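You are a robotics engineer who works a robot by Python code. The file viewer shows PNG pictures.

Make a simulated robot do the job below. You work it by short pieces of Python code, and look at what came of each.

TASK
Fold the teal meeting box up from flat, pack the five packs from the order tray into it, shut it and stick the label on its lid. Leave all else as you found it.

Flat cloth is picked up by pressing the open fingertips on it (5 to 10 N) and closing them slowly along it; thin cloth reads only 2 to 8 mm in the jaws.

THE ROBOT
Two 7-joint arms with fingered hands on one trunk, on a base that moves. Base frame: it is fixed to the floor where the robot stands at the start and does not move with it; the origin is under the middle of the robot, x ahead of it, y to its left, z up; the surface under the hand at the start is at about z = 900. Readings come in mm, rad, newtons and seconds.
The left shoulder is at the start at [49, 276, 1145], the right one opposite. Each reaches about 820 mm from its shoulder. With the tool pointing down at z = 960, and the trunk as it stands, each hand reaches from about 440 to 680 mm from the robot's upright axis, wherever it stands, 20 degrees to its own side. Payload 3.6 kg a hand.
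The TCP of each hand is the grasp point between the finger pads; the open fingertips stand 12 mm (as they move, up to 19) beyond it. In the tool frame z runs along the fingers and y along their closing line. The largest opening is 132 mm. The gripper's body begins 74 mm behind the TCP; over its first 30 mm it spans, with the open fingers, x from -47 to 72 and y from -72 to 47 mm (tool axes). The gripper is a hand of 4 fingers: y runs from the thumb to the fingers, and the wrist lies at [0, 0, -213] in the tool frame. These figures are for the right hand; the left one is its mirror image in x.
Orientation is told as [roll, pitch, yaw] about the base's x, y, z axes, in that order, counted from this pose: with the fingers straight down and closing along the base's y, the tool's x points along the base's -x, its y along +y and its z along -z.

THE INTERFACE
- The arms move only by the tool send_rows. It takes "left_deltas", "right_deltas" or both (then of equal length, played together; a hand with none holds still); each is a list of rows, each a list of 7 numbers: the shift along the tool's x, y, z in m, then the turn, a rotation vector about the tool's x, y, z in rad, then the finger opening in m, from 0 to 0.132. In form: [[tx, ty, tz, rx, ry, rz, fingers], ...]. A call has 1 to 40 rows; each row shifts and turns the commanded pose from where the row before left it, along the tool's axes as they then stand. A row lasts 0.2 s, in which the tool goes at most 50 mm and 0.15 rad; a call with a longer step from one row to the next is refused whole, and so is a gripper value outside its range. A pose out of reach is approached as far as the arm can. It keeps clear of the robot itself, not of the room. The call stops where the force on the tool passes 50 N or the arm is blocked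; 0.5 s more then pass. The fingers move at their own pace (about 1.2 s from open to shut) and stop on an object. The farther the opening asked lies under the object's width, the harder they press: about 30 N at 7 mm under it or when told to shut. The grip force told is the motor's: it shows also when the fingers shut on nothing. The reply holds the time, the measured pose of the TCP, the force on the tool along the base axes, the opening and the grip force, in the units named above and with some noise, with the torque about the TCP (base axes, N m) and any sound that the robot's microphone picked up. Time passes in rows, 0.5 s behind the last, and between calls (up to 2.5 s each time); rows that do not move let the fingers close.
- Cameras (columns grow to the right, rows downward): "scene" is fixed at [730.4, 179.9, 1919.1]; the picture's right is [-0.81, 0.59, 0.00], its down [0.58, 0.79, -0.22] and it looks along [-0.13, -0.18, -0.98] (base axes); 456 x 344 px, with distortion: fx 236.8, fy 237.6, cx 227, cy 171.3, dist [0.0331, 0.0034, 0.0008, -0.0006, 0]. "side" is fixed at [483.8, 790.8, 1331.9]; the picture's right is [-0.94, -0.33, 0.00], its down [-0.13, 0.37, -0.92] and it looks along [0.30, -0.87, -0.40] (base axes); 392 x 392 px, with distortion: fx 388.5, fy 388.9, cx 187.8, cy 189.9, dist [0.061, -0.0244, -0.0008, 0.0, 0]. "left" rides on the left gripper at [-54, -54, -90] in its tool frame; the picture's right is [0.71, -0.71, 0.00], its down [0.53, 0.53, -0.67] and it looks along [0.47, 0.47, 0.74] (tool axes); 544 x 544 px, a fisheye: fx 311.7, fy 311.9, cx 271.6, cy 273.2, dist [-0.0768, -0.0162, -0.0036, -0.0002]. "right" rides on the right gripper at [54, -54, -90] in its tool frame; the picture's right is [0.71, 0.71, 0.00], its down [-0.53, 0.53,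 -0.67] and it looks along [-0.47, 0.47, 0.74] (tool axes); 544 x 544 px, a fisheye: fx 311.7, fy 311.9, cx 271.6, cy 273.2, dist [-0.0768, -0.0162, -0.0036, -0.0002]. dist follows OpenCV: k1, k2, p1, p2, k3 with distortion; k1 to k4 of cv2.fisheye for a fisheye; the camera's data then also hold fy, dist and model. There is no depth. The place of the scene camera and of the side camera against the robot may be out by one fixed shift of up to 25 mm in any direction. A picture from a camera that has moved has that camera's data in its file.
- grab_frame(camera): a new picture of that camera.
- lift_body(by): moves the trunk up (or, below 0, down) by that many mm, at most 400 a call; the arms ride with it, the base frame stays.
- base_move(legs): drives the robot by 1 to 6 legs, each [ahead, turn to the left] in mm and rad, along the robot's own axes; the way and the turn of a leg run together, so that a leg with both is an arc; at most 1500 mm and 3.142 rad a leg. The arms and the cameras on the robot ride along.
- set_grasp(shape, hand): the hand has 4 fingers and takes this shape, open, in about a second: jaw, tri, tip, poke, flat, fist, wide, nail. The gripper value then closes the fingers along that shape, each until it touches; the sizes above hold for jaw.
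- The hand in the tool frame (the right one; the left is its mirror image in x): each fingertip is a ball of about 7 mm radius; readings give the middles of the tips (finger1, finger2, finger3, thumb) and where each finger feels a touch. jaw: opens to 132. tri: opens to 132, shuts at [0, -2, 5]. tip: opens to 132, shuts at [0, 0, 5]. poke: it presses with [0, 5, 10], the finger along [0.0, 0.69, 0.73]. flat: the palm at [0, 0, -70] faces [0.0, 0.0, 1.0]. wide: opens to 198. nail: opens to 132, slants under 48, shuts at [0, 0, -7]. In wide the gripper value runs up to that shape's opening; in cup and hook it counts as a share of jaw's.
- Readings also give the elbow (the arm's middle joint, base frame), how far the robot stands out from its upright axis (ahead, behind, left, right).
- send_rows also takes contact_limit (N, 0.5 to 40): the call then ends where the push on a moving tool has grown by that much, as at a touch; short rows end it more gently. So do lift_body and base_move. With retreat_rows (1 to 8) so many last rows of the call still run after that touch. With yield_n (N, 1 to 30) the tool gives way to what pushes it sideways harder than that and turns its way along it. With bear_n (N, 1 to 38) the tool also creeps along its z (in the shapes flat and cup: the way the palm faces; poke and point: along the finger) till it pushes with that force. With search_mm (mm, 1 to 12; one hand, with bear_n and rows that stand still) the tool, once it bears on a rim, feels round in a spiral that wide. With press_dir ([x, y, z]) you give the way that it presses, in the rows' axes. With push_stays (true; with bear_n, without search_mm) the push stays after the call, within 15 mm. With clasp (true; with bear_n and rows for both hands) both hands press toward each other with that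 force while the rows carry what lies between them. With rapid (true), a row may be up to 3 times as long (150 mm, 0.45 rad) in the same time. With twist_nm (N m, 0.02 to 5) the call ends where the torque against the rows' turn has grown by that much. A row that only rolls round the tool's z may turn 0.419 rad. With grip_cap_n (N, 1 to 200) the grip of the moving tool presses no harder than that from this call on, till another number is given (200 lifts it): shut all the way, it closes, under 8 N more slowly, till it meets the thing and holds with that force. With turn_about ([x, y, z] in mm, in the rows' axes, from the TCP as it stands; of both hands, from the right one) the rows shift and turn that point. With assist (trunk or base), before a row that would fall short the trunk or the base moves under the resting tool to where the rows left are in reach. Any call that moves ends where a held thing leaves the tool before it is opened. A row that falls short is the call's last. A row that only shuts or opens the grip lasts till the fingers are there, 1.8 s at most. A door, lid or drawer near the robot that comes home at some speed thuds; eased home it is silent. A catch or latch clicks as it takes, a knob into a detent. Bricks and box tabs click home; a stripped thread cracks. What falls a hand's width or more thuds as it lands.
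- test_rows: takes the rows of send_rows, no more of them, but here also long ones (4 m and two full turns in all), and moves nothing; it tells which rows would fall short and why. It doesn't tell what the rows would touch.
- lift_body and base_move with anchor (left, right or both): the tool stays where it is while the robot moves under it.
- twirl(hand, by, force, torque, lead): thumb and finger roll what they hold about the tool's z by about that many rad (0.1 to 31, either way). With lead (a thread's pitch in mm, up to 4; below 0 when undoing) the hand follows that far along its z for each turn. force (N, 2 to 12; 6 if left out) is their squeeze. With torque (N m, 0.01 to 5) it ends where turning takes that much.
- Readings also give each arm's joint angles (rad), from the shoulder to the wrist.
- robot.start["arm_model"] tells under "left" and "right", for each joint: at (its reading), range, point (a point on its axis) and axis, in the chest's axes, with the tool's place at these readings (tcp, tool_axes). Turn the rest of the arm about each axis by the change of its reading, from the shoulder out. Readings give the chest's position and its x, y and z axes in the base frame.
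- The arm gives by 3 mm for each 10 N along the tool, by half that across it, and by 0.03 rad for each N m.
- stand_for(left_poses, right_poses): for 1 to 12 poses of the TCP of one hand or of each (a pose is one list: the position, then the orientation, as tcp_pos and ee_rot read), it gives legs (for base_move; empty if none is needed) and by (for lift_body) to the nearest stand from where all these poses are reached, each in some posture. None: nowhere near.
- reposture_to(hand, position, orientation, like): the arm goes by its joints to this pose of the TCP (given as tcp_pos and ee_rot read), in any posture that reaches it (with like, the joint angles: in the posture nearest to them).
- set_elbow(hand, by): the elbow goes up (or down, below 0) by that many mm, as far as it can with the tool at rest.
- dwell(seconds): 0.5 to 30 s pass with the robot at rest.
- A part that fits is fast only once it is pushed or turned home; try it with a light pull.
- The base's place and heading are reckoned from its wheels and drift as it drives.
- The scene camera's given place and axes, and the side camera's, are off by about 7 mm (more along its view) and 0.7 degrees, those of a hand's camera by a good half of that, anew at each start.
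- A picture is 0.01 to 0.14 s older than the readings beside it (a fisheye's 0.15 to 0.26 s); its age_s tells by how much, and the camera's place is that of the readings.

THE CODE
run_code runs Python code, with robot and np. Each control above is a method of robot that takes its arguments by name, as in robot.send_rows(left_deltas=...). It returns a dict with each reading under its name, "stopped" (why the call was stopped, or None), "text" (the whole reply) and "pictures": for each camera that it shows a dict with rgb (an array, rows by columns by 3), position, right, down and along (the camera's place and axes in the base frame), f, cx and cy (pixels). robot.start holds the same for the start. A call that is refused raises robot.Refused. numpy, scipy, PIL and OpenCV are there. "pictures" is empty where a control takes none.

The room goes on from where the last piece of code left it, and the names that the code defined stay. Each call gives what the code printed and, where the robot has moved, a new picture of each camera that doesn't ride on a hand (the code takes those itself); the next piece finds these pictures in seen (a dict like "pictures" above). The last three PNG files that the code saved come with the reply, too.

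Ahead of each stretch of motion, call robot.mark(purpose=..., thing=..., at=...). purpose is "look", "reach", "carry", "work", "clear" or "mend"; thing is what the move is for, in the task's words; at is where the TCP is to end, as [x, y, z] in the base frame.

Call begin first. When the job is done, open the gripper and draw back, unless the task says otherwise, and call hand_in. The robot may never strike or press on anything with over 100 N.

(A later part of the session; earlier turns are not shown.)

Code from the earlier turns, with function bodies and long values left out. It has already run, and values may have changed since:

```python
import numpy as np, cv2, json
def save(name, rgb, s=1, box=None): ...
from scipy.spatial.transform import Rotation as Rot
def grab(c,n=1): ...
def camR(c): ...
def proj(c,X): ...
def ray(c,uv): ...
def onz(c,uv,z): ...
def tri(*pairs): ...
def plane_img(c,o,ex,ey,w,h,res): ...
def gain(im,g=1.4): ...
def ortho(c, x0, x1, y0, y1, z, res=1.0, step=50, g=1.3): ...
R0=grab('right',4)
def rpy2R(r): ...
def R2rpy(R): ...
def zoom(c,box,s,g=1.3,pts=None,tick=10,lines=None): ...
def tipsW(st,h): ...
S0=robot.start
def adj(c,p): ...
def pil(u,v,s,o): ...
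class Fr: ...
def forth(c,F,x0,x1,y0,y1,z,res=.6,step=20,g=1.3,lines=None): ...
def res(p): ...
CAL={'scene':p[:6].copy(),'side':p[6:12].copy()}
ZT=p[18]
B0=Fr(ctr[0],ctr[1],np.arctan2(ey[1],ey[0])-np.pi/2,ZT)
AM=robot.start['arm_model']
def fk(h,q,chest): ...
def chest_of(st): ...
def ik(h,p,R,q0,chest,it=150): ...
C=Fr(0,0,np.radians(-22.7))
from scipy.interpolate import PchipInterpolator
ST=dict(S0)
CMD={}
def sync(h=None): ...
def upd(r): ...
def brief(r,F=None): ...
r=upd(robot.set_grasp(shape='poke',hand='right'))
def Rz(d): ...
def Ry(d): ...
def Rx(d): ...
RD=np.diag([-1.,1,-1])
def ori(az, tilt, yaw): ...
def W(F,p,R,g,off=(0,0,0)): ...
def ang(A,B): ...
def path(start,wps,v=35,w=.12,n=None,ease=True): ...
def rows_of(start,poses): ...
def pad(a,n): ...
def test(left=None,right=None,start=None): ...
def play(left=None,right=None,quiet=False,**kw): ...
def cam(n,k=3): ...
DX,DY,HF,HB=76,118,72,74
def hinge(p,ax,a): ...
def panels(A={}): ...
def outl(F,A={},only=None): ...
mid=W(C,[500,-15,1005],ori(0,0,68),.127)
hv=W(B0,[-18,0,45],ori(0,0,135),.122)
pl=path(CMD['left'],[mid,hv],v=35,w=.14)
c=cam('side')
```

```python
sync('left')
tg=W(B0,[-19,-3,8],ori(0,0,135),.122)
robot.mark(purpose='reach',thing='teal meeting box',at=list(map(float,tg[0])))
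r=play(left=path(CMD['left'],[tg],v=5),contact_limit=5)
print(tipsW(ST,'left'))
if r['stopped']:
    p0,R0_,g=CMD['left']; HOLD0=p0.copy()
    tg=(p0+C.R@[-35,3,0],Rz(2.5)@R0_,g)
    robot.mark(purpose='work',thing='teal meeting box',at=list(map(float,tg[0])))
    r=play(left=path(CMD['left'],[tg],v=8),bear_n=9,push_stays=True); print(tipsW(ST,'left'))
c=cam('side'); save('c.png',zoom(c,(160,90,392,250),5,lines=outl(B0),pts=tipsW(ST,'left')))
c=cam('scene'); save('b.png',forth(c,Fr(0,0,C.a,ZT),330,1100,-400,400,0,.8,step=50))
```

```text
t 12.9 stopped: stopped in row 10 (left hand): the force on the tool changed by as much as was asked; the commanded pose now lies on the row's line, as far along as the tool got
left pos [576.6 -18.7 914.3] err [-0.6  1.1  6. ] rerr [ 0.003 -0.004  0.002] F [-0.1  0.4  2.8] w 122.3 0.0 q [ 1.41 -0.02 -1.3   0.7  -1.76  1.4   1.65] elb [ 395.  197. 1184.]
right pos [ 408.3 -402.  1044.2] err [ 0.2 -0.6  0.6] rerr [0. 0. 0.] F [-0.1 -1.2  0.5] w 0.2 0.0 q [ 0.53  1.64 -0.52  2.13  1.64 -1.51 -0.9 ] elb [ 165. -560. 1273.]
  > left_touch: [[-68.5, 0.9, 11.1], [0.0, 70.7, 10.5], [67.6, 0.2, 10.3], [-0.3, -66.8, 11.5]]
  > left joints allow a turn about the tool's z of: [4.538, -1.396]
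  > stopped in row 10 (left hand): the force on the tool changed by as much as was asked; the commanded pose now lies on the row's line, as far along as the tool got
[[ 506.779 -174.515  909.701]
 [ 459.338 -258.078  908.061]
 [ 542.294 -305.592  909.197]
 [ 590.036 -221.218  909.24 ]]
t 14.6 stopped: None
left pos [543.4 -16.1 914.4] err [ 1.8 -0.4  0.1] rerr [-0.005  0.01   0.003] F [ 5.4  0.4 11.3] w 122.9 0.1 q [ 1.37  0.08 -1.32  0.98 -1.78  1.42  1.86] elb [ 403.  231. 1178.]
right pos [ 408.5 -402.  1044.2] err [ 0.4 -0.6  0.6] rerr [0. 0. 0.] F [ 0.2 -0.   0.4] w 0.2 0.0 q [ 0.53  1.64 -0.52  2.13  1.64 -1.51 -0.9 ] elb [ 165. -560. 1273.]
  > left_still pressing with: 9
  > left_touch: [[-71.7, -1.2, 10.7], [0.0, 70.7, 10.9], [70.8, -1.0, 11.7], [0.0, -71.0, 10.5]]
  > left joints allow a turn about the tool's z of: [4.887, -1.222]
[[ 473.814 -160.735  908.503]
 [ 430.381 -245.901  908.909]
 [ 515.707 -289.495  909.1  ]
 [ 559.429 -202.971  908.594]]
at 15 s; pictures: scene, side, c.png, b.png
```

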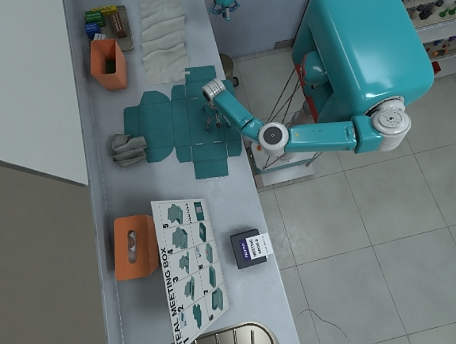

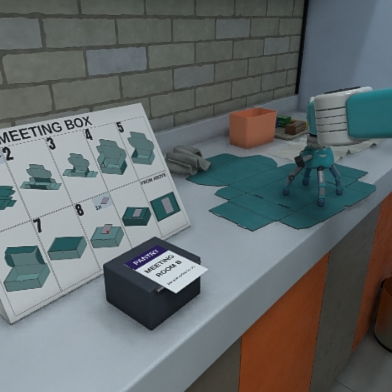

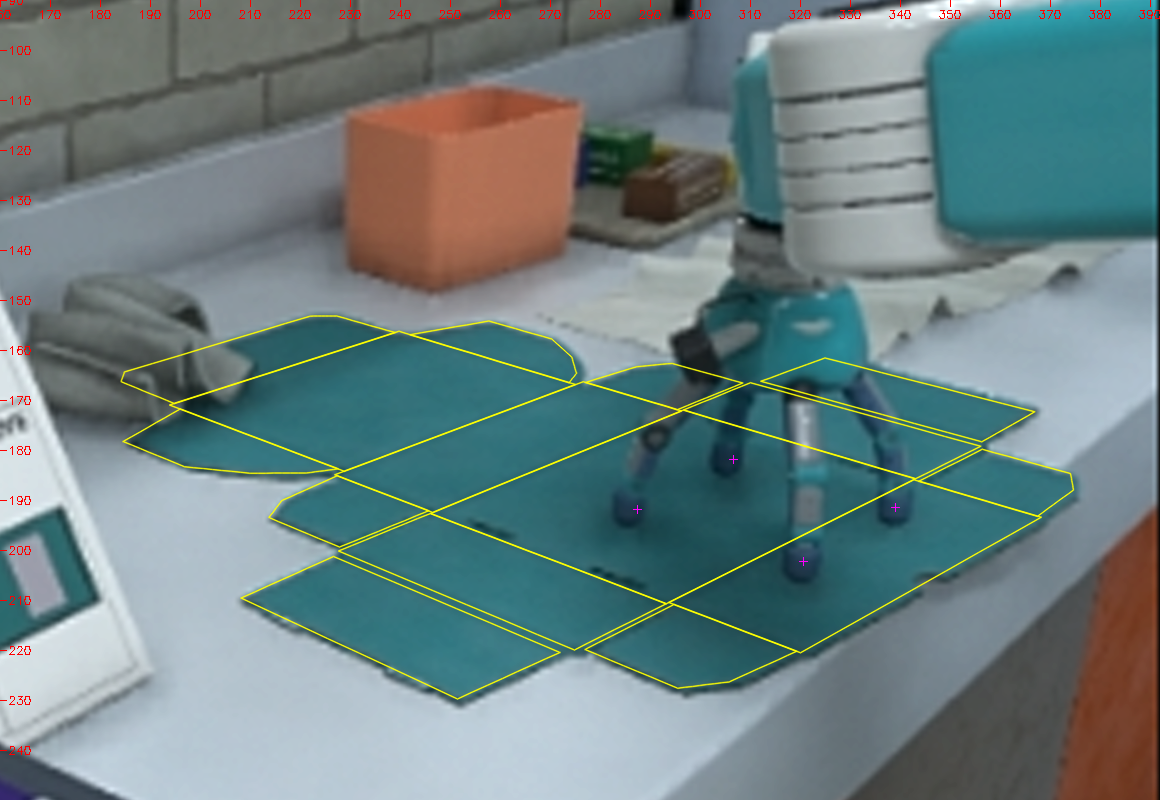

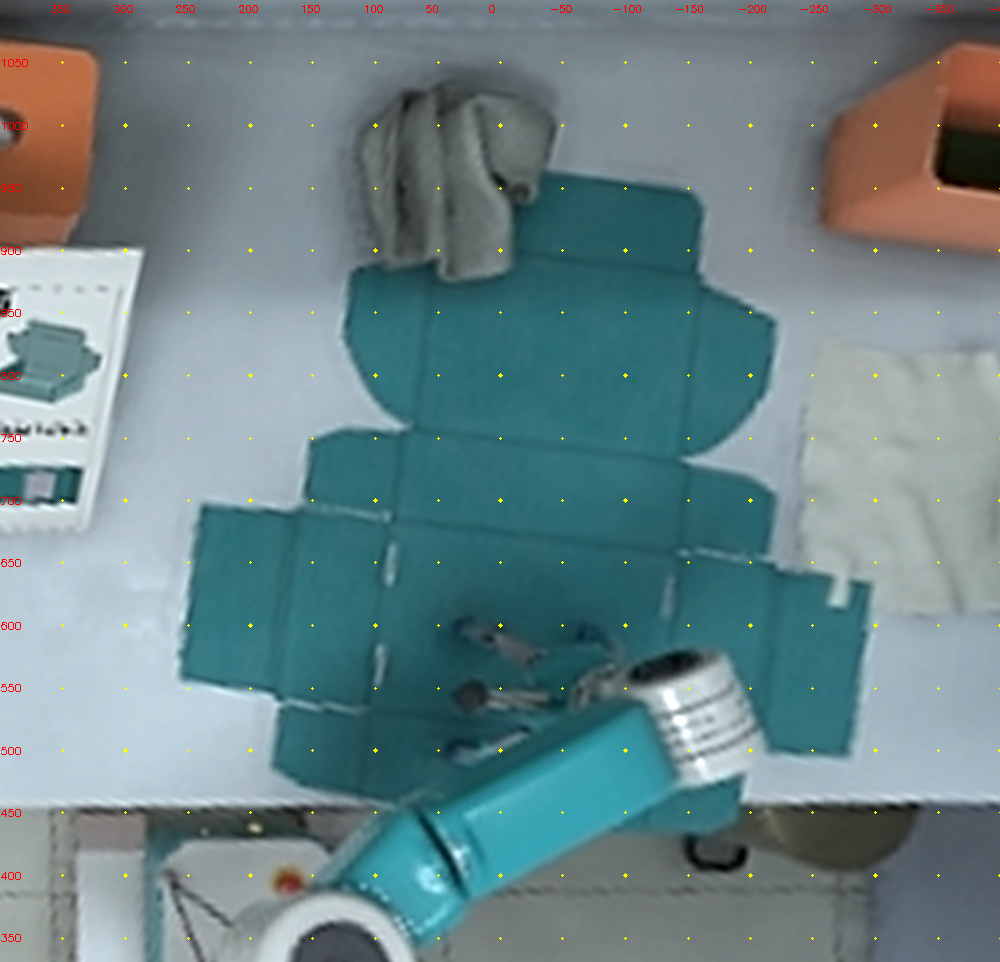

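```python
def toolcam(c,st,h):
    p=np.array(st[h+'_tcp_pos']); R=rpy2R(st[h+'_ee_rot']); c=dict(c)
    c['position']=R.T@(c['position']-p)
    for k in('right','down','along'): c[k]=R.T@c[k]
    return c
def onpl(c,uv,ax,val):
    v=ray(c,uv); t=(val-c['position'][ax])/v[:,ax]; return c['position']+v*t[:,None]
cr=toolcam(grab('right'),ST,'right'); cl=toolcam(grab('left'),ST,'left'); c0=toolcam(R0,S0,'right')
print('poke thumb',onpl(cr,np.array([(474,572),(543,517)])/2,0,7.5))
print('poke f1',onpl(cr,np.array([(808,442),(657,445)])/2,1,-7.5))
print('jaw132 thumb',onpl(c0,np.array([(222,430),(241,303)])/2,0,7.5),'f1',onpl(c0,np.array([(865,428),(838,299)])/2,1,-7.5))
print('jaw122 thumb',onpl(cl,np.array([(957,463),(903,326)])/2.2,0,-7.5),'f1',onpl(cl,np.array([(183,468),(241,332)])/2.2,1,-7.5))
save('a.png',zoom(cl,(0,0,544,544),2.2,tick=50))
c=cam('scene',8); save('b.png',zoom(c,(195,0,260,40),16))
c=cam('side',8); save('c.png',zoom(c,(270,100,360,215),10))
```

```text
poke thumb [[  7.5   -20.228 -31.174]
 [  7.5    -7.401  -8.723]]
poke f1 [[ 51.196  -7.5   -32.408]
 [ 31.5    -7.5   -12.607]]
jaw132 thumb [[  7.5   -58.586 -37.527]
 [  7.5   -68.83  -13.502]] f1 [[ 57.755  -7.5   -35.915]
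 [ 67.719  -7.5    -9.251]]
jaw122 thumb [[ -7.5   -58.59  -39.295]
 [ -7.5   -65.308 -11.899]] f1 [[-60.43   -7.5   -41.299]
 [-67.561  -7.5   -15.553]]
at 15 s; pictures: a.png, b.png, c.png
```

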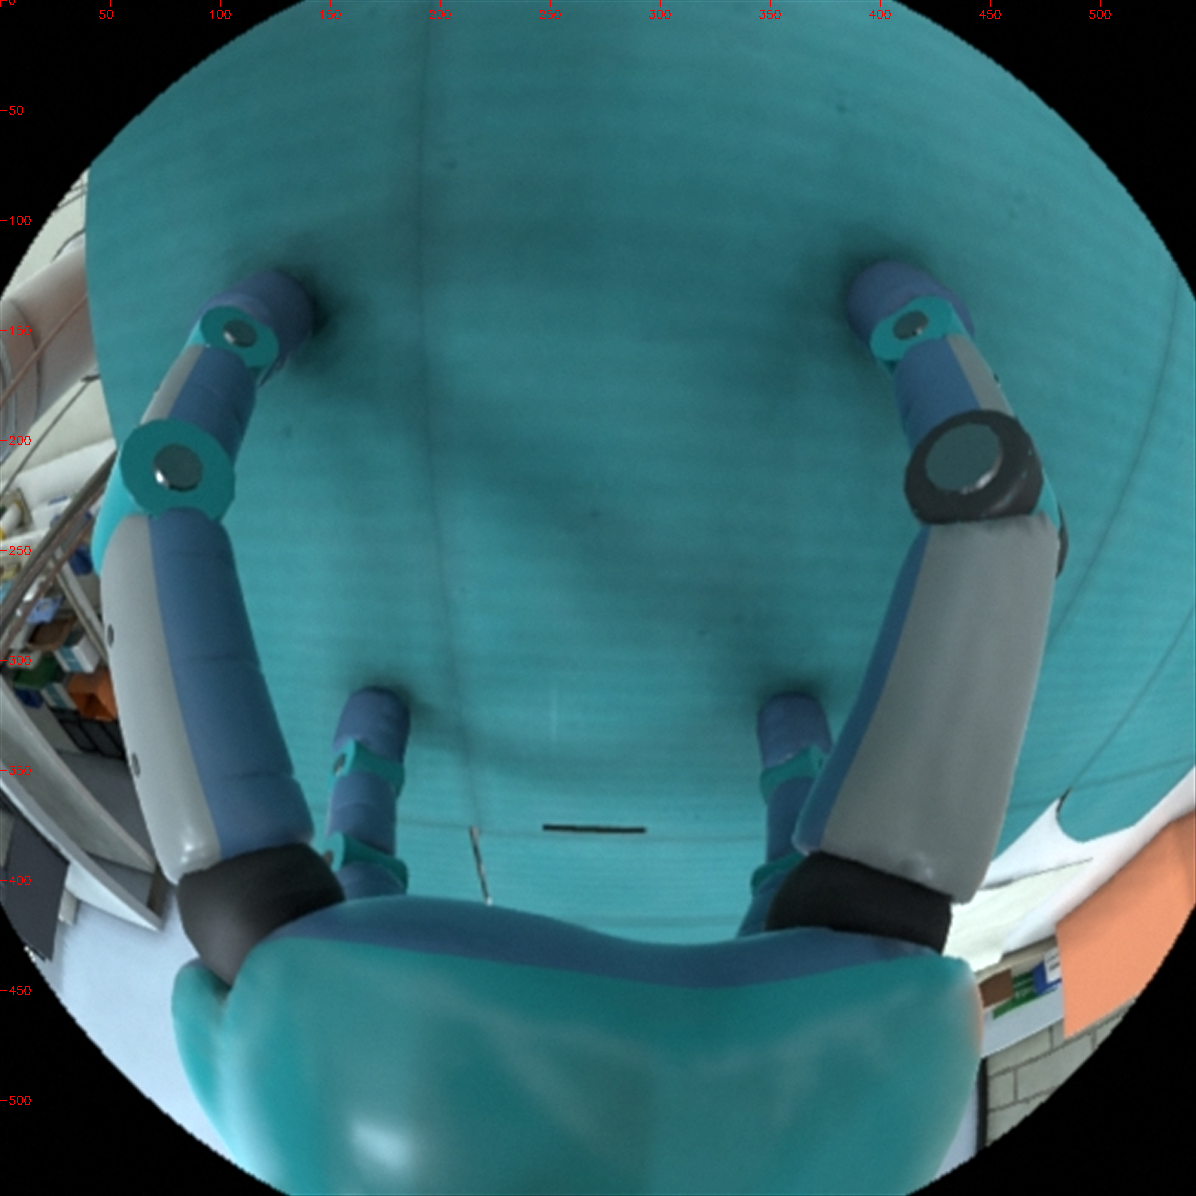

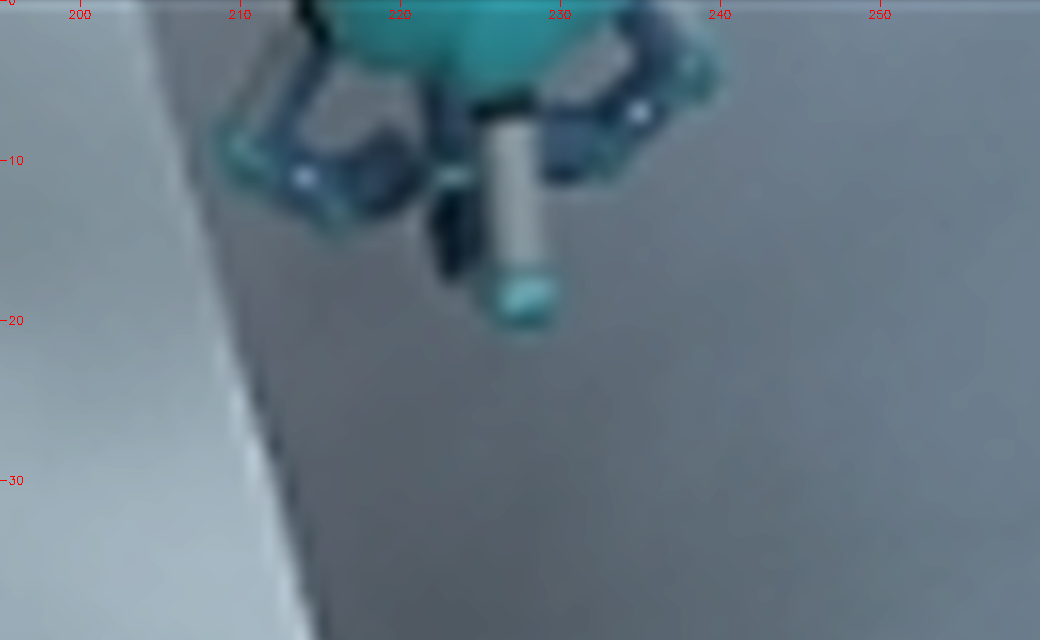

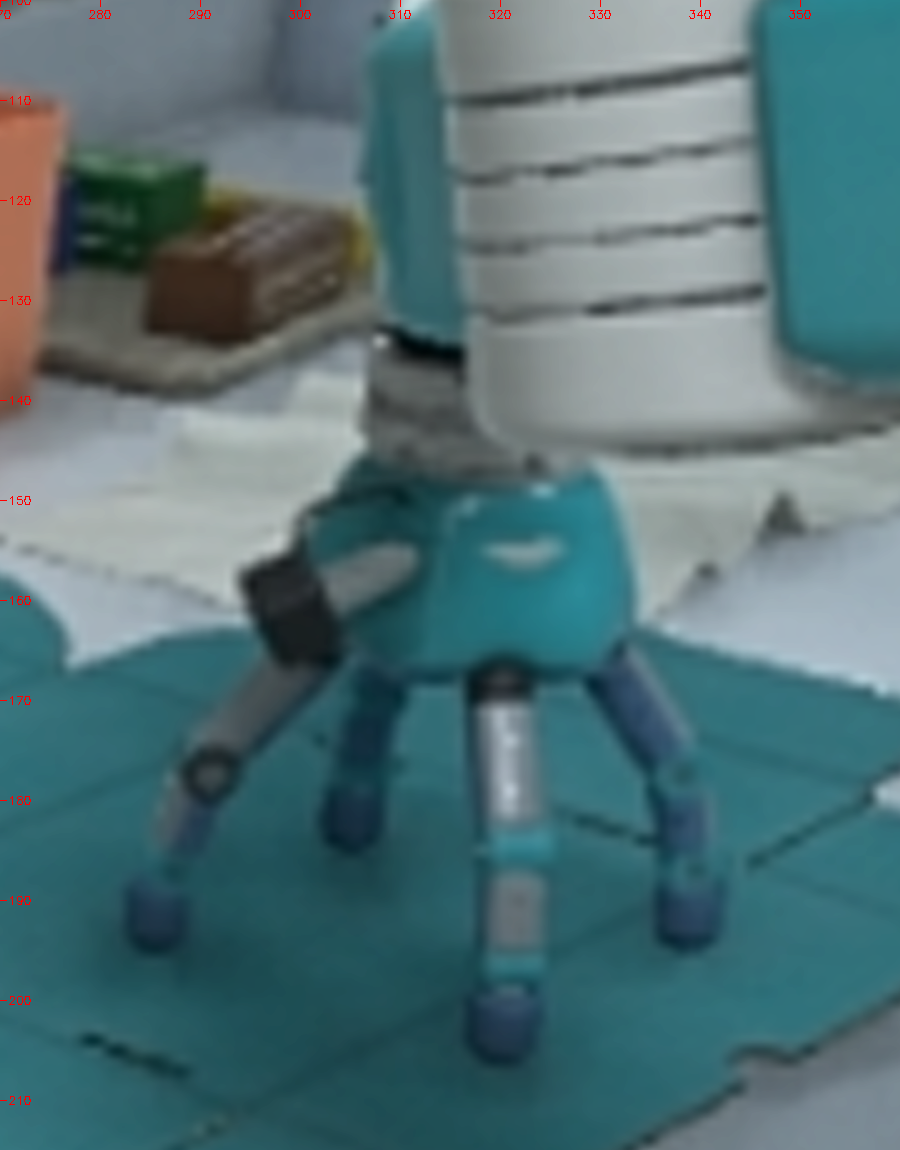

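```python
def seg(a,b,r,n=4): return [np.r_[np.array(a)+(np.array(b)-np.array(a))*t,r] for t in np.linspace(0,1,n)]
def fing(r):
    b=np.array([35.,-78]); k2=np.array([r,-11.]); d=np.linalg.norm(k2-b); u=(k2-b)/d
    a=min((49**2-27**2+d*d)/(2*d),49); hh=np.sqrt(max(49**2-a*a,0)); return [b,b+u*a+hh*np.array([u[1],-u[0]]),k2,np.array([r,5.])]
def handpts(h,shape,g):
    sx=1 if h=='right' else -1; dirs=[(sx,0),(0,1),(-sx,0),(0,-1)]; out=[];lab=[]
    for i,(dx,dy) in enumerate(dirs):
        if shape=='jaw' or (shape in('tip','nail') and i in(1,3)): P=fing(g*500+7)
        elif shape in('tip','nail'): P=[(35,-78),(67,-43),(85,-24),(96,-12)]
        elif shape=='wide': P=[(35,-78),(72,-47),(92,-30),(105,-19)]
        elif shape=='poke': P=[(35,-78),(21,-30),(8,-8),(-3,6)] if i==3 else [(35,-78),(59,-31),(34,-11),(17,-24)]
        P=[(p[0]*dx,p[0]*dy,p[1]) for p in P]
        s=seg(P[0],P[1],8,7)+seg(P[1],P[2],7.5,5)[1:]+seg(P[2],P[3],7,3)[1:]; out+=s; lab+=['f%d'%i]*(len(s)-1)+['tip%d'%i]
    for a in np.arange(0,360,22.5):
        for z,r in((-84,34),(-104,32),(-125,24)): out.append(np.r_[r*np.cos(np.radians(a)),r*np.sin(np.radians(a)),z,10]); lab.append('body')
    out+=[np.r_[0,0,-140,33],np.r_[0,0,-175,42],np.r_[0,0,-213,52]]; lab+=['wrist']*3
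    out+=[np.r_[sx*58,-58,-97,21],np.r_[sx*42,-42,-103,12]]; lab+=['cam']*2
    return np.array(out),np.array(lab)
def handW(h,shape,pose):
    P,l=handpts(h,shape,pose[2]); return np.c_[P[:,:3]@pose[1].T+pose[0],P[:,3]],l
def dpoly(X,P):
    n=np.cross(P[1]-P[0],P[2]-P[1]); n/=np.linalg.norm(n); Q=np.roll(P,-1,0); E=Q-P
    D=X[:,None]-P[None]; ins=(np.cross(E[None],D)@n>=0).all(1)
    t=np.clip((D*E).sum(2)/(E*E).sum(1),0,1); de=np.linalg.norm(D-t[...,None]*E,axis=2).min(1)
    return np.where(ins,abs(D[:,0]@n),de)
ZC=900.; EDGE=456.
def clear(h,shape,pose,F,A,other=None,thr=8,skip=()):
    P,l=handW(h,shape,pose); X=F.l(P[:,:3]); o={}
    for k,pg in panels(A).items():
        if k in skip: continue
        d=dpoly(X,pg)-P[:,3]-1.2; i=d.argmin()
        if d[i]<thr: o[k]=(round(float(d[i])),str(l[i]))
    Y=C.l(P[:,:3]); a=EDGE-Y[:,0]; b=Y[:,2]-ZC; d=np.where((a<0)&(b<0),np.maximum(a,b),np.hypot(np.maximum(a,0),np.maximum(b,0)))-P[:,3]; i=d.argmin()
    if d[i]<thr: o['counter']=(round(float(d[i])),str(l[i]))
    if other:
        Q,m=handW(*other); d=np.linalg.norm(P[:,None,:3]-Q[None,:,:3],axis=2)-P[:,None,3]-Q[None,:,3]; i,j=np.unravel_index(d.argmin(),d.shape)
        if d[i,j]<thr+22: o['hand']=(round(float(d[i,j])),str(l[i]),str(m[j]))
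    return o
PK=(0.5,3,6)
def shifted(F,dx,dy,da=0,z=None):
    o=F.w([dx,dy,0]); return Fr(o[0],o[1],F.a+np.radians(da),F.o[2] if z is None else z)
B=shifted(B0,-6,-3,0,902)
c=cam('left'); save('b.png',forth(c,B,-180,200,-300,200,1,.4,lines=list(outl(Fr(0,0,0)))))
print(B.l(c['position']))
def frontp(th,r,y,o=8.5): t=np.radians(th); return [-DX-r*np.cos(t)-o*np.sin(t),y,r*np.sin(t)-o*np.cos(t)]
Lh=W(B,[12,25,13],ori(0,0,135),.085)
Rr=ori(45,45,-45)
for th in(0,20,45,70,90,110):
    ps=W(B,frontp(th,63-th*.05,-95),Rr,0,PK); print(th,clear('right','poke',ps,B,{'front':th},('left','jaw',Lh)),clear('left','jaw',Lh,B,{'front':th}))
pre=W(B,[-165,-110,-8],Rr,0,PK)
pr=path(CMD['right'],[W(B,[-190,-210,50],ori(45,28,-28),0,PK),pre])
test(right=pr+path(pre,[W(B,frontp(th,63-th*.05,-95),Rr,0,PK) for th in range(0,111,10)],v=12))
```

```text
[-48.046  74.182 101.9  ]
0 {'front': (-2, 'f3'), 'efR': (-7, 'f2'), 'counter': (-1, 'f2')} {'floor': (0, 'tip0'), 'counter': (3, 'tip0')}
20 {'front': (0, 'tip3'), 'efR': (-3, 'f2')} {'floor': (0, 'tip0'), 'counter': (3, 'tip0')}
45 {'front': (0, 'tip3'), 'efR': (-3, 'f2')} {'floor': (0, 'tip0'), 'counter': (3, 'tip0')}
70 {'front': (0, 'tip3'), 'efR': (-6, 'f2')} {'floor': (0, 'tip0'), 'counter': (3, 'tip0')}
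90 {'front': (0, 'tip3'), 'efR': (-3, 'f2')} {'floor': (0, 'tip0'), 'counter': (3, 'tip0')}
110 {'front': (0, 'tip3'), 'efR': (-5, 'f2')} {'floor': (0, 'tip0'), 'counter': (3, 'tip0')}
TEST 26 right hand would fall short: row 6, 7, 8 (row 6: joint 4 at its end (1 is at the shoulder); short by 7.0 mm and 0.017 rad; another posture of the arm reaches the last pose; with assist the robot looks for a place from which the rows are in reach)
right fingertips at the last pose, as now bent (base frame): [[403.0, -287.0, 982.0], [421.0, -302.0, 995.0], [413.0, -324.0, 982.0], [430.0, -300.0, 959.0]]
at 15 s; pictures: scene, side, b.png
```

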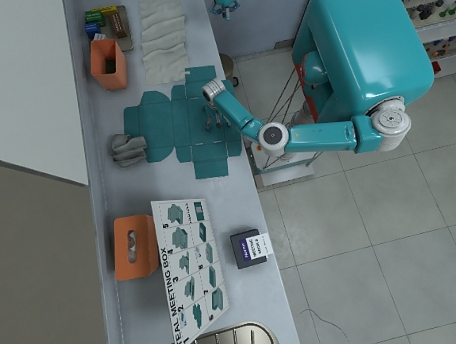

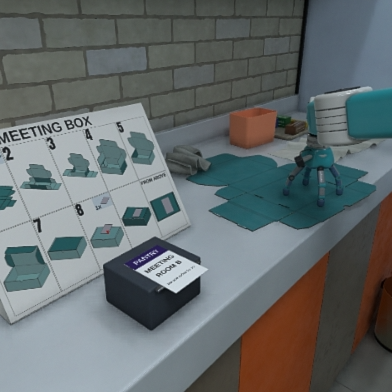

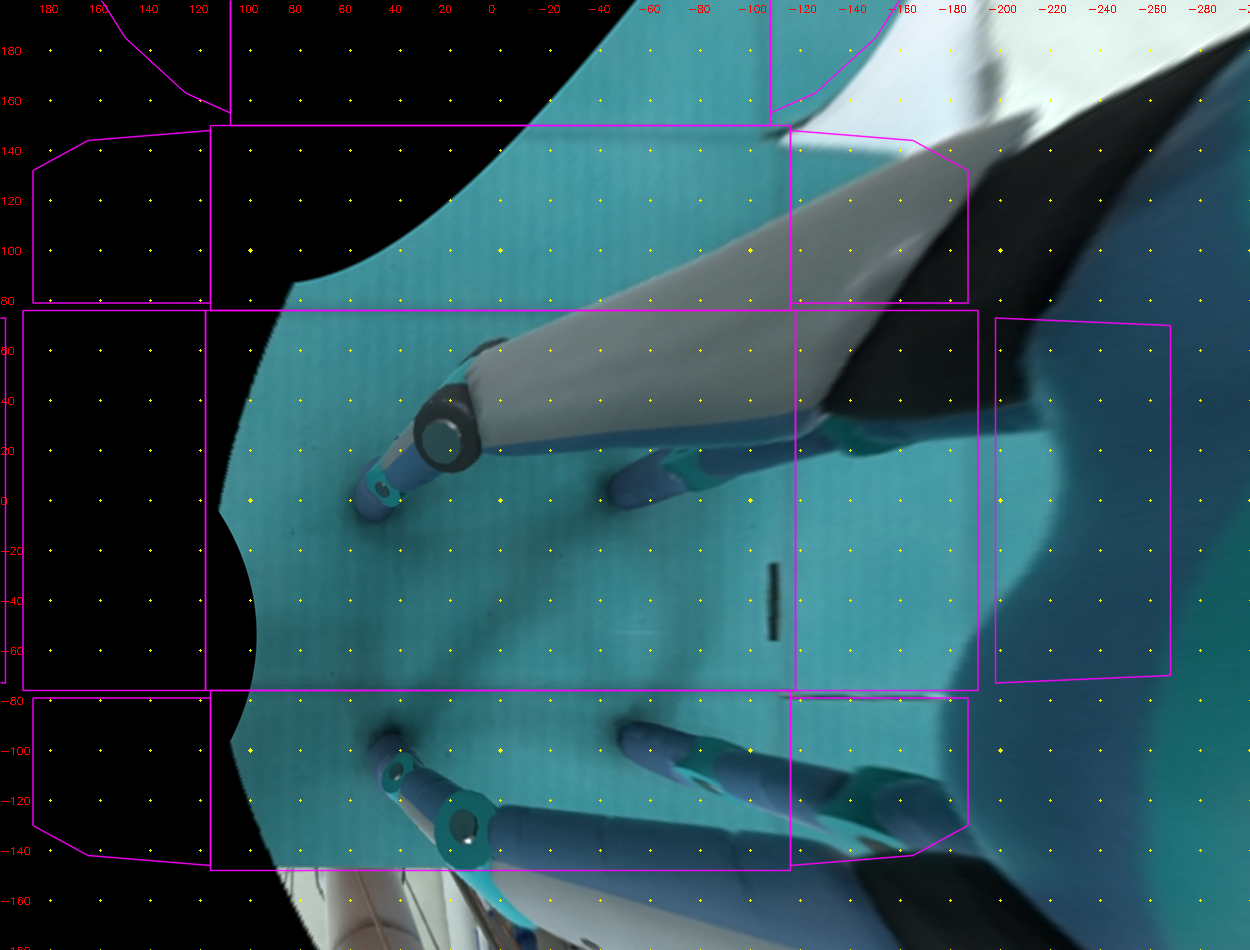

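```python
for az,tl in((0,45),(7,45),(15,45),(7,38),(7,52)):
    Rr=ori(az,tl,az-90); print(az,tl)
    for th in(0,20,45,70,90,110):
        ps=W(B,frontp(th,64-th*.04,-95),Rr,0,PK); print('  ',th,clear('right','poke',ps,B,{'front':th},('left','jaw',Lh)))
Rr=ori(7,45,-83)
pre=W(B,[-162,-100,-8],Rr,0,PK)
pr=path(CMD['right'],[W(B,[-165,-220,70],ori(7,24,-42),0,PK),pre])
test(right=pr+path(pre,[W(B,frontp(th,63-th*.05,-95),Rr,0,PK) for th in range(0,111,10)],v=12))
for ps in pr: print(C.l(ps[0]).round(),clear('right','poke',ps,B,{},('left','jaw',Lh),thr=20))
```

```text
0 45
   0 {'front': (-2, 'f0'), 'efR': (1, 'f2')}
   20 {'front': (0, 'f0'), 'efR': (3, 'f2')}
   45 {'front': (0, 'tip3'), 'efR': (7, 'f2')}
   70 {'front': (0, 'tip3')}
   90 {'front': (0, 'tip3')}
   110 {'front': (0, 'tip3')}
7 45
   0 {'front': (-1, 'f3'), 'efR': (-3, 'f2')}
   20 {'front': (0, 'tip3'), 'efR': (-1, 'f2')}
   45 {'front': (0, 'tip3'), 'efR': (3, 'f2')}
   70 {'front': (0, 'tip3'), 'efR': (7, 'f2')}
   90 {'front': (0, 'tip3')}
   110 {'front': (0, 'tip3')}
15 45
   0 {'front': (-1, 'f3'), 'efR': (-7, 'f2')}
   20 {'front': (0, 'tip3'), 'efR': (-6, 'f2')}
   45 {'front': (0, 'tip3'), 'efR': (-3, 'f2')}
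   70 {'front': (0, 'tip3'), 'efR': (1, 'f2')}
   90 {'front': (0, 'tip3'), 'efR': (5, 'f2')}
   110 {'front': (0, 'tip3'), 'efR': (8, 'f2')}
7 38
   0 {'front': (-2, 'f3'), 'efR': (-4, 'f2')}
   20 {'front': (0, 'tip3'), 'efR': (-2, 'f2')}
   45 {'front': (0, 'tip3'), 'efR': (1, 'f2')}
   70 {'front': (0, 'tip3'), 'efR': (5, 'f2')}
   90 {'front': (0, 'tip3')}
   110 {'front': (0, 'tip3')}
7 52
   0 {'front': (0, 'tip3'), 'efR': (-3, 'f2')}
   20 {'front': (0, 'tip3'), 'efR': (0, 'f2')}
   45 {'front': (0, 'tip3'), 'efR': (4, 'f2')}
   70 {'front': (0, 'tip3'), 'efR': (8, 'f2')}
   90 {'front': (0, 'tip3')}
   110 {'front': (0, 'tip3')}
TEST 29 right hand would fall short: row 7, 8, 9, 10, 11, 12, 13, 14, 15, 16 (row 7: joint 4 at its end (1 is at the shoulder); short by 21.0 mm and 0.105 rad; another posture of the arm reaches the last pose; with assist the robot looks for a place from which the rows are in reach)
right fingertips at the last pose, as now bent (base frame): [[416.0, -272.0, 982.0], [421.0, -294.0, 995.0], [402.0, -307.0, 982.0], [430.0, -298.0, 959.0]]
[ 407. -390. 1041.] {}
[ 404. -368. 1034.] {}
[ 401. -345. 1027.] {}
[ 399. -323. 1020.] {}
[ 397. -301. 1011.] {}
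[ 396. -279. 1002.] {}
[ 396. -256.  993.] {}
[ 396. -234.  982.] {}
[ 396. -212.  971.] {}
[ 397. -191.  960.] {}
[ 399. -172.  948.] {}
[ 401. -154.  936.] {}
[ 403. -138.  925.] {}
[ 406. -122.  913.] {'front': (11, 'tip3'), 'efR': (12, 'tip3')}
[ 410. -107.  900.] {'front': (7, 'tip3'), 'efR': (12, 'tip3')}
[ 411. -102.  896.] {'front': (8, 'tip3'), 'efR': (15, 'tip3')}
at 15 s; pictures: scene, side
```

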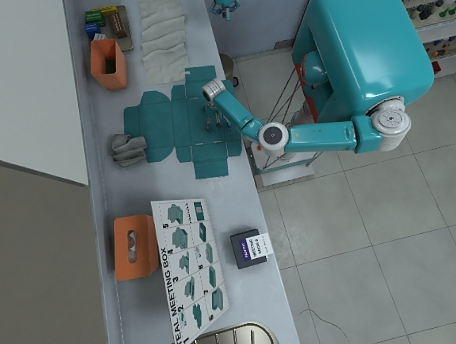

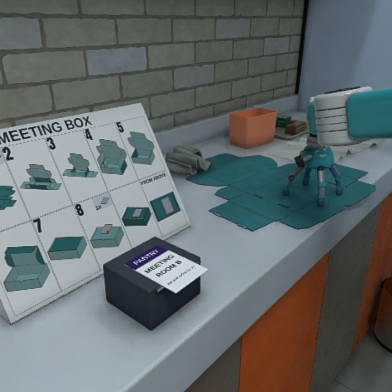

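```python
def track(h,poses,q0=None,chest=None,every=1,pr=True):
    q=np.array(ST[h+'_joint angles'] if q0 is None else q0,float); ch=chest or chest_of(ST); rg=np.array(AM[h]['range']); worst=9
    for i,ps in enumerate(poses):
        q,e,er,pts=ik(h,ps[0],ps[1],q,ch,it=26)
        m=np.minimum(q-rg[:,0],rg[:,1]-q); worst=min(worst,m.min()-e/10-er*5)
        if pr and(i%every==0 or i==len(poses)-1 or e>2): print(i,C.l(ps[0]).round(),q.round(2),'marg %.2f j%d'%(m.min(),m.argmin()+1),'err %.0f %.2f'%(e,er),'sw %.0f'%np.linalg.norm(pts[5]-pts[1]),'elb',C.l(pts[3]).round())
    return q,worst
for q4 in(.04,.5,1,2,2.3,2.51):
    q=np.array(ST['right_joint angles']); q[3]=q4; pts=fk('right',q,chest_of(ST))[2]; print(q4,np.linalg.norm(pts[5]-pts[1]),C.l(pts[1]))
Rr=ori(2,45,-88)
pre=W(B,[-160,-92,-11],Rr,0,PK)
pr=path(CMD['right'],[W(B,[-165,-230,35],ori(2,14,-42),0,PK),pre])
arc=path(pre,[W(B,frontp(th,64-th*.04,-90),Rr,0,PK) for th in range(0,111,10)],v=12)
track('right',pr+arc,every=3)
t=test(right=pr+arc)
```

```text
0.04 601.1556320430179 [  98.702 -253.134 1244.488]
0.5 595.904971148555 [  98.702 -253.134 1244.488]
1 554.7161922515734 [  98.702 -253.134 1244.488]
2 373.8646755277347 [  98.702 -253.134 1244.488]
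2.3 299.18115267327715 [  98.702 -253.134 1244.488]
2.51 242.89865147814103 [  98.702 -253.134 1244.488]
0 [ 407. -390. 1036.] [ 0.56  1.62 -0.56  2.16  1.62 -1.49 -0.8 ] marg 0.35 j4 err 0 0.00 sw 335 elb [ 169. -558. 1270.]
3 [ 399. -324.  993.] [ 0.62  1.47 -0.73  2.33  1.38 -1.44 -0.17] marg 0.19 j4 err 0 0.00 sw 292 elb [ 199. -550. 1231.]
6 [ 395. -257.  954.] [ 0.7   1.24 -0.93  2.43  1.05 -1.5   0.45] marg 0.09 j4 err 0 0.00 sw 266 elb [ 245. -523. 1177.]
9 [ 397. -192.  925.] [ 0.75  0.97 -1.14  2.44  0.71 -1.64  0.99] marg 0.08 j4 err 0 0.00 sw 263 elb [ 288. -472. 1123.]
12 [ 403. -140.  905.] [ 0.72  0.75 -1.28  2.39  0.34 -1.75  1.36] marg 0.13 j4 err 0 0.00 sw 277 elb [ 300. -422. 1073.]
15 [413. -98. 894.] [ 0.59  0.55 -1.34  2.27 -0.08 -1.83  1.54] marg 0.18 j6 err 0 0.00 sw 307 elb [ 277. -374. 1017.]
18 [431. -94. 894.] [ 0.5   0.5  -1.22  2.22 -0.16 -1.78  1.43] marg 0.23 j6 err 0 0.00 sw 321 elb [ 255. -365.  997.]
21 [439. -94. 927.] [ 0.47  0.45 -1.09  2.27 -0.16 -1.85  1.29] marg 0.16 j6 err 0 0.00 sw 306 elb [ 248. -354.  988.]
24 [461. -97. 954.] [ 0.47  0.41 -0.96  2.27 -0.12 -1.87  1.17] marg 0.13 j6 err 0 0.00 sw 306 elb [ 253. -342.  987.]
27 [ 494. -101.  965.] [ 0.5   0.39 -0.86  2.21 -0.07 -1.83  1.1 ] marg 0.18 j6 err 0 0.00 sw 323 elb [ 264. -338.  992.]
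29 [ 510. -103.  963.] [ 0.52  0.39 -0.83  2.16 -0.05 -1.79  1.08] marg 0.22 j6 err 0 0.00 sw 335 elb [ 268. -337.  994.]
TEST 30 every row is in reach
right fingertips at the last pose, as now bent (base frame): [[422.0, -266.0, 984.0], [425.0, -289.0, 997.0], [404.0, -300.0, 984.0], [433.0, -293.0, 961.0]]
at 15 s; pictures: scene, side
```

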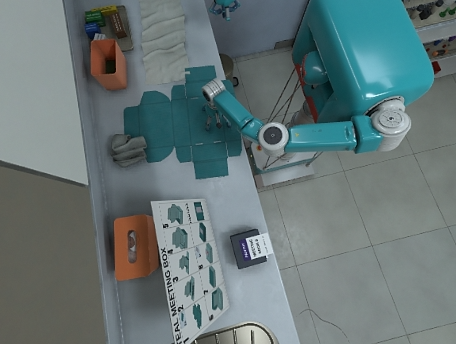

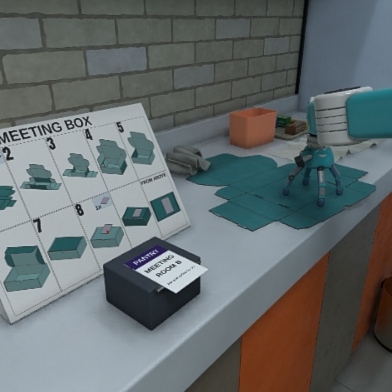

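```python
sync('right'); CMD['right']=(CMD['right'][0],CMD['right'][1],0.)
pr=path(CMD['right'],[W(B,[-165,-230,35],ori(2,14,-42),0,PK),pre])
p0,R0_,g=CMD['left']
Lh=W(B,[12,25,17],ori(0,0,135),.085)
pl=path(CMD['left'],[(p0+B.R@[4,2,12],R0_,g),W(B,[5,22,28],ori(0,0,135),.09),Lh],v=12)
robot.mark(purpose='reach',thing='teal meeting box: front wall',at=list(map(float,pre[0])))
play(left=pl,right=pr)
def press(h,n=9,k=4,**kw):
    r=play(**{h:[CMD[h]]*k},bear_n=n,push_stays=True,**kw); sync(h); return r
robot.mark(purpose='work',thing='teal meeting box: hold the floor down',at=list(map(float,Lh[0]-[0,0,3])))
press('left',10)
c=cam('right'); save('a.png',zoom(c,(0,0,544,544),2.2,lines=outl(B)+[C.w([[EDGE,y,ZC] for y in range(-400,300,50)])],pts=tipsW(ST,'right'),tick=50))
c=cam('side'); save('c.png',zoom(c,(200,110,392,250),6,lines=outl(B),pts=np.r_[tipsW(ST,'left'),tipsW(ST,'right')]))
print(B.l(tipsW(ST,'right')))
```

```text
t 19.2 stopped: None
left pos [605.6   1.8 915.8] err [ 0.6 -0.2 -3.2] rerr [-0.002  0.009  0.006] F [-0.   0.5  3.8] w 88.1 0.1 q [ 1.44 -0.07 -1.28  0.46 -1.72  1.39  1.46] elb [ 385.  181. 1186.]
right pos [413.4 -92.7 893.6] err [-0.5  0.8  0.5] rerr [-0.002 -0.     0.002] F [-0.1 -0.3  0.2] w 0.2 0.1 q [ 0.42  0.47 -1.2   2.25 -0.25 -1.81  1.37] elb [ 227. -362.  980.]
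  > left_touch: [-, -, [55.3, -0.8, 13.6], -]
  > left joints allow a turn about the tool's z of: [4.363, -1.571]
  > right joints allow a turn about the tool's z of: [2.443, -4.712]
t 20.5 stopped: None
left pos [605.8   1.2 915.8] err [ 0.8 -0.9 -3.2] rerr [-0.003  0.005  0.008] F [ 1.3 -1.7  9.8] w 86.4 0.1 q [ 1.44 -0.08 -1.28  0.45 -1.72  1.38  1.45] elb [ 387.  182. 1188.]
right pos [413.1 -92.2 894.4] err [-0.8  1.2  1.3] rerr [-0.002 -0.     0.002] F [ 0.6 -0.4  0.4] w 0.2 0.1 q [ 0.42  0.47 -1.21  2.25 -0.25 -1.81  1.37] elb [ 227. -362.  980.]
  > left_mean force: [0.29, -0.27, 8.4]
  > left_still pressing with: 10
  > left_touch: [[-51.8, -1.6, 12.2], [0.1, 51.4, 12.9], [52.8, -0.4, 11.9], -]
  > right_mean force: [-0.17, -0.07, 0.16]
  > left joints allow a turn about the tool's z of: [4.363, -1.571]
[[-186.066  -73.123   11.018]
 [-172.867  -91.518   24.711]
 [-184.958 -110.607   11.235]
 [-163.884  -90.856  -10.852]]
at 21 s; pictures: scene, side, a.png, c.png
```

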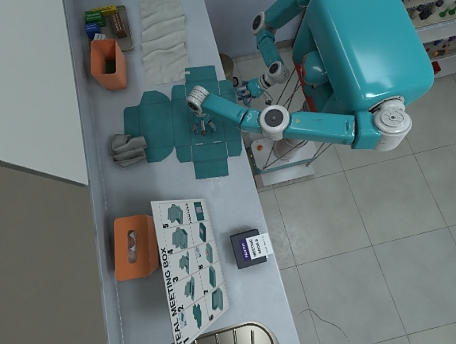

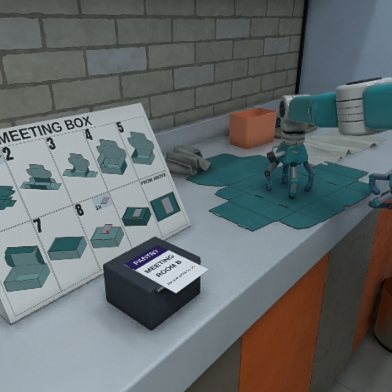

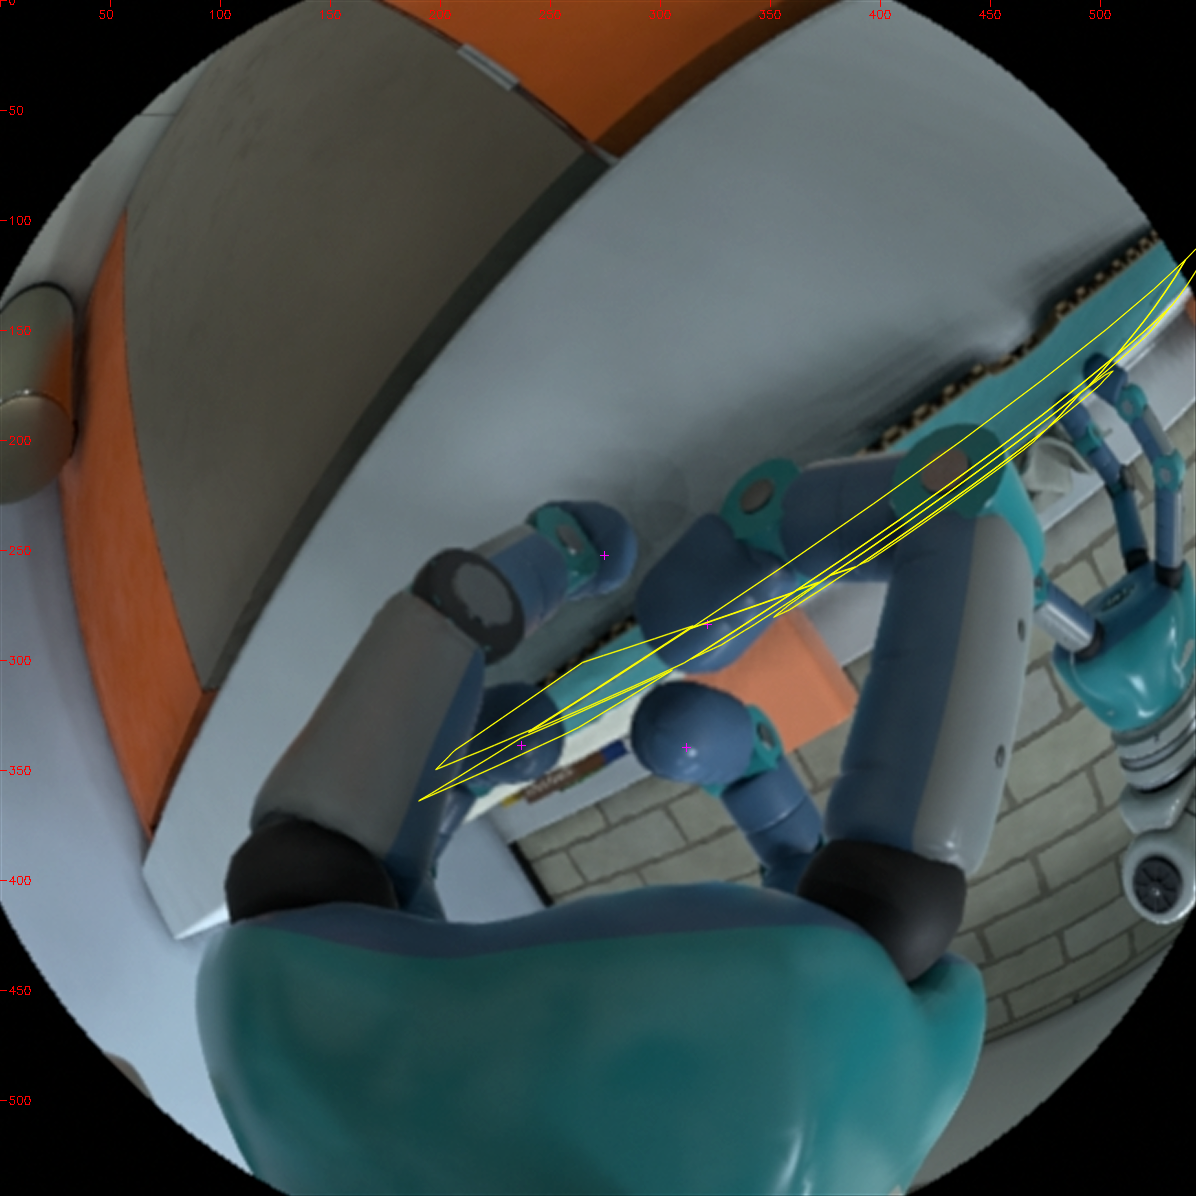

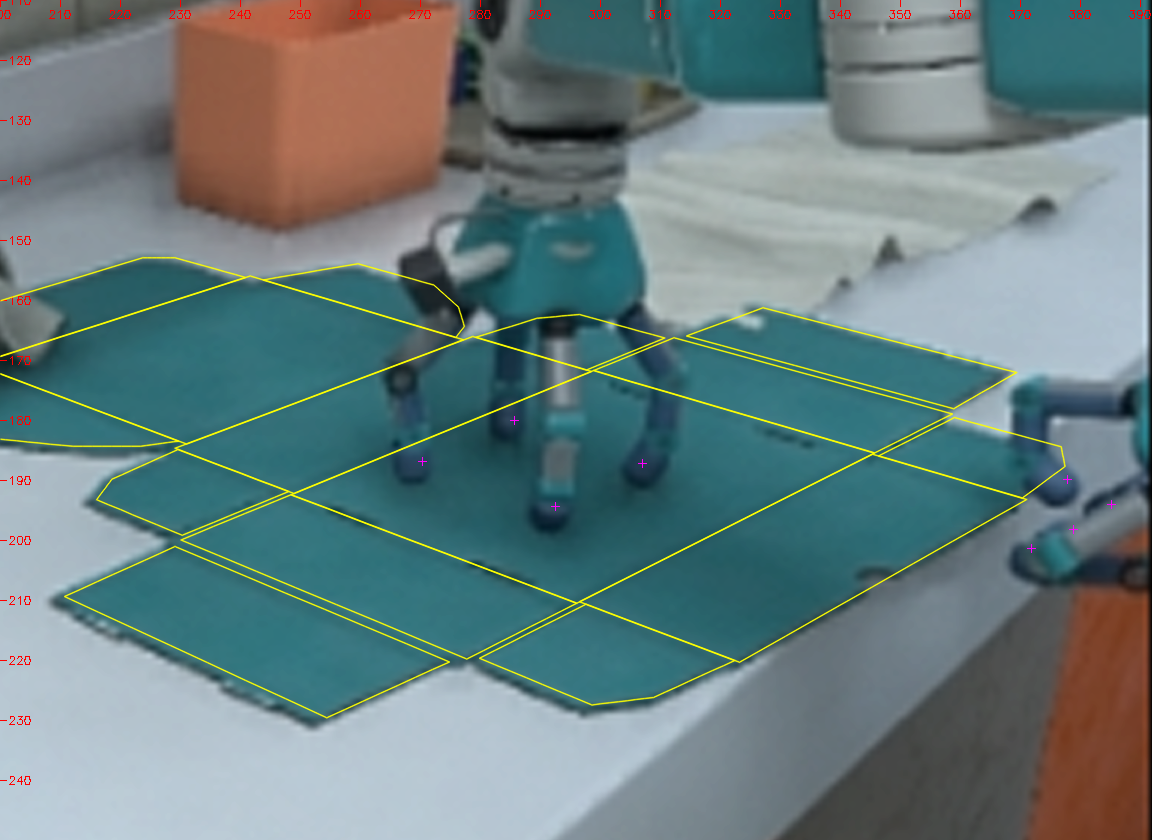

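```python
sync('right')
wp=[W(B,[-141,-90,-14],Rr,0,PK)]+[W(B,frontp(th,64-th*.04,-90),Rr,0,PK) for th in range(10,111,10)]
arc=path(CMD['right'],wp,v=10)
robot.mark(purpose='work',thing='teal meeting box: fold the front wall up',at=list(map(float,wp[-1][0])))
r=play(right=arc+[arc[-1]]*3,contact_limit=12)
def show(A,F=None,sd=(200,90,392,250),hands=('left','right'),sc=True):
    F=F or B; T_=np.r_[tipsW(ST,'left'),tipsW(ST,'right')]; ln=outl(F,A); ims=[]
    c=cam('side',4); a=zoom(c,sd,800/(sd[3]-sd[1]),lines=ln,pts=T_)
    c=cam('scene',4); u,v=proj(c,F.w([30,0,40])); b=zoom(c,(u-60,v-66,u+60,v+66),800/132,lines=ln,pts=T_)
    n=min(len(a),len(b)); save('a.png',np.hstack([a[:n],b[:n]]))
    for h,f in zip(hands,('b.png','c.png')): save(f,zoom(cam(h,2),(0,0,544,544),2,lines=ln,pts=T_,tick=50))
show({'front':110}); print(B.l(tipsW(ST,'right')))
```

```text
t 27.4 stopped: None
left pos [607.4   1.7 914.9] err [ 1.6  0.6 -0.9] rerr [ 0.001 -0.003 -0.   ] F [0.2 1.  9.7] w 86.4 0.1 q [ 1.44 -0.07 -1.28  0.45 -1.72  1.38  1.46] elb [ 390.  180. 1187.]
right pos [ 507.5 -103.7  965.4] err [-2.3 -0.6  2.4] rerr [-0.    -0.006 -0.007] F [-3.8  0.2  2.4] w 0.2 0.1 q [ 0.6   0.47 -0.92  2.18  0.03 -1.81  1.21] elb [ 291. -354. 1017.]
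  > left_mean force: [0.88, 0.71, 10.56]
  > left_still pressing with: 10
  > left_touch: [[-52.2, -1.2, 12.5], [-0.2, 51.3, 12.9], [51.9, -1.1, 13.3], -]
  > right_mean force: [-3.41, 0.88, 1.38]
  > right_touch: [-, -, -, [-1.3, 2.2, 13.0]]
  > right joints allow a turn about the tool's z of: [2.094, -5.585]
[[ -90.869  -73.041   81.966]
 [ -77.903  -91.584   95.683]
 [ -90.098 -110.534   82.106]
 [ -67.379  -91.588   60.669]]
at 27 s; pictures: scene, side, a.png, b.png, c.png
```

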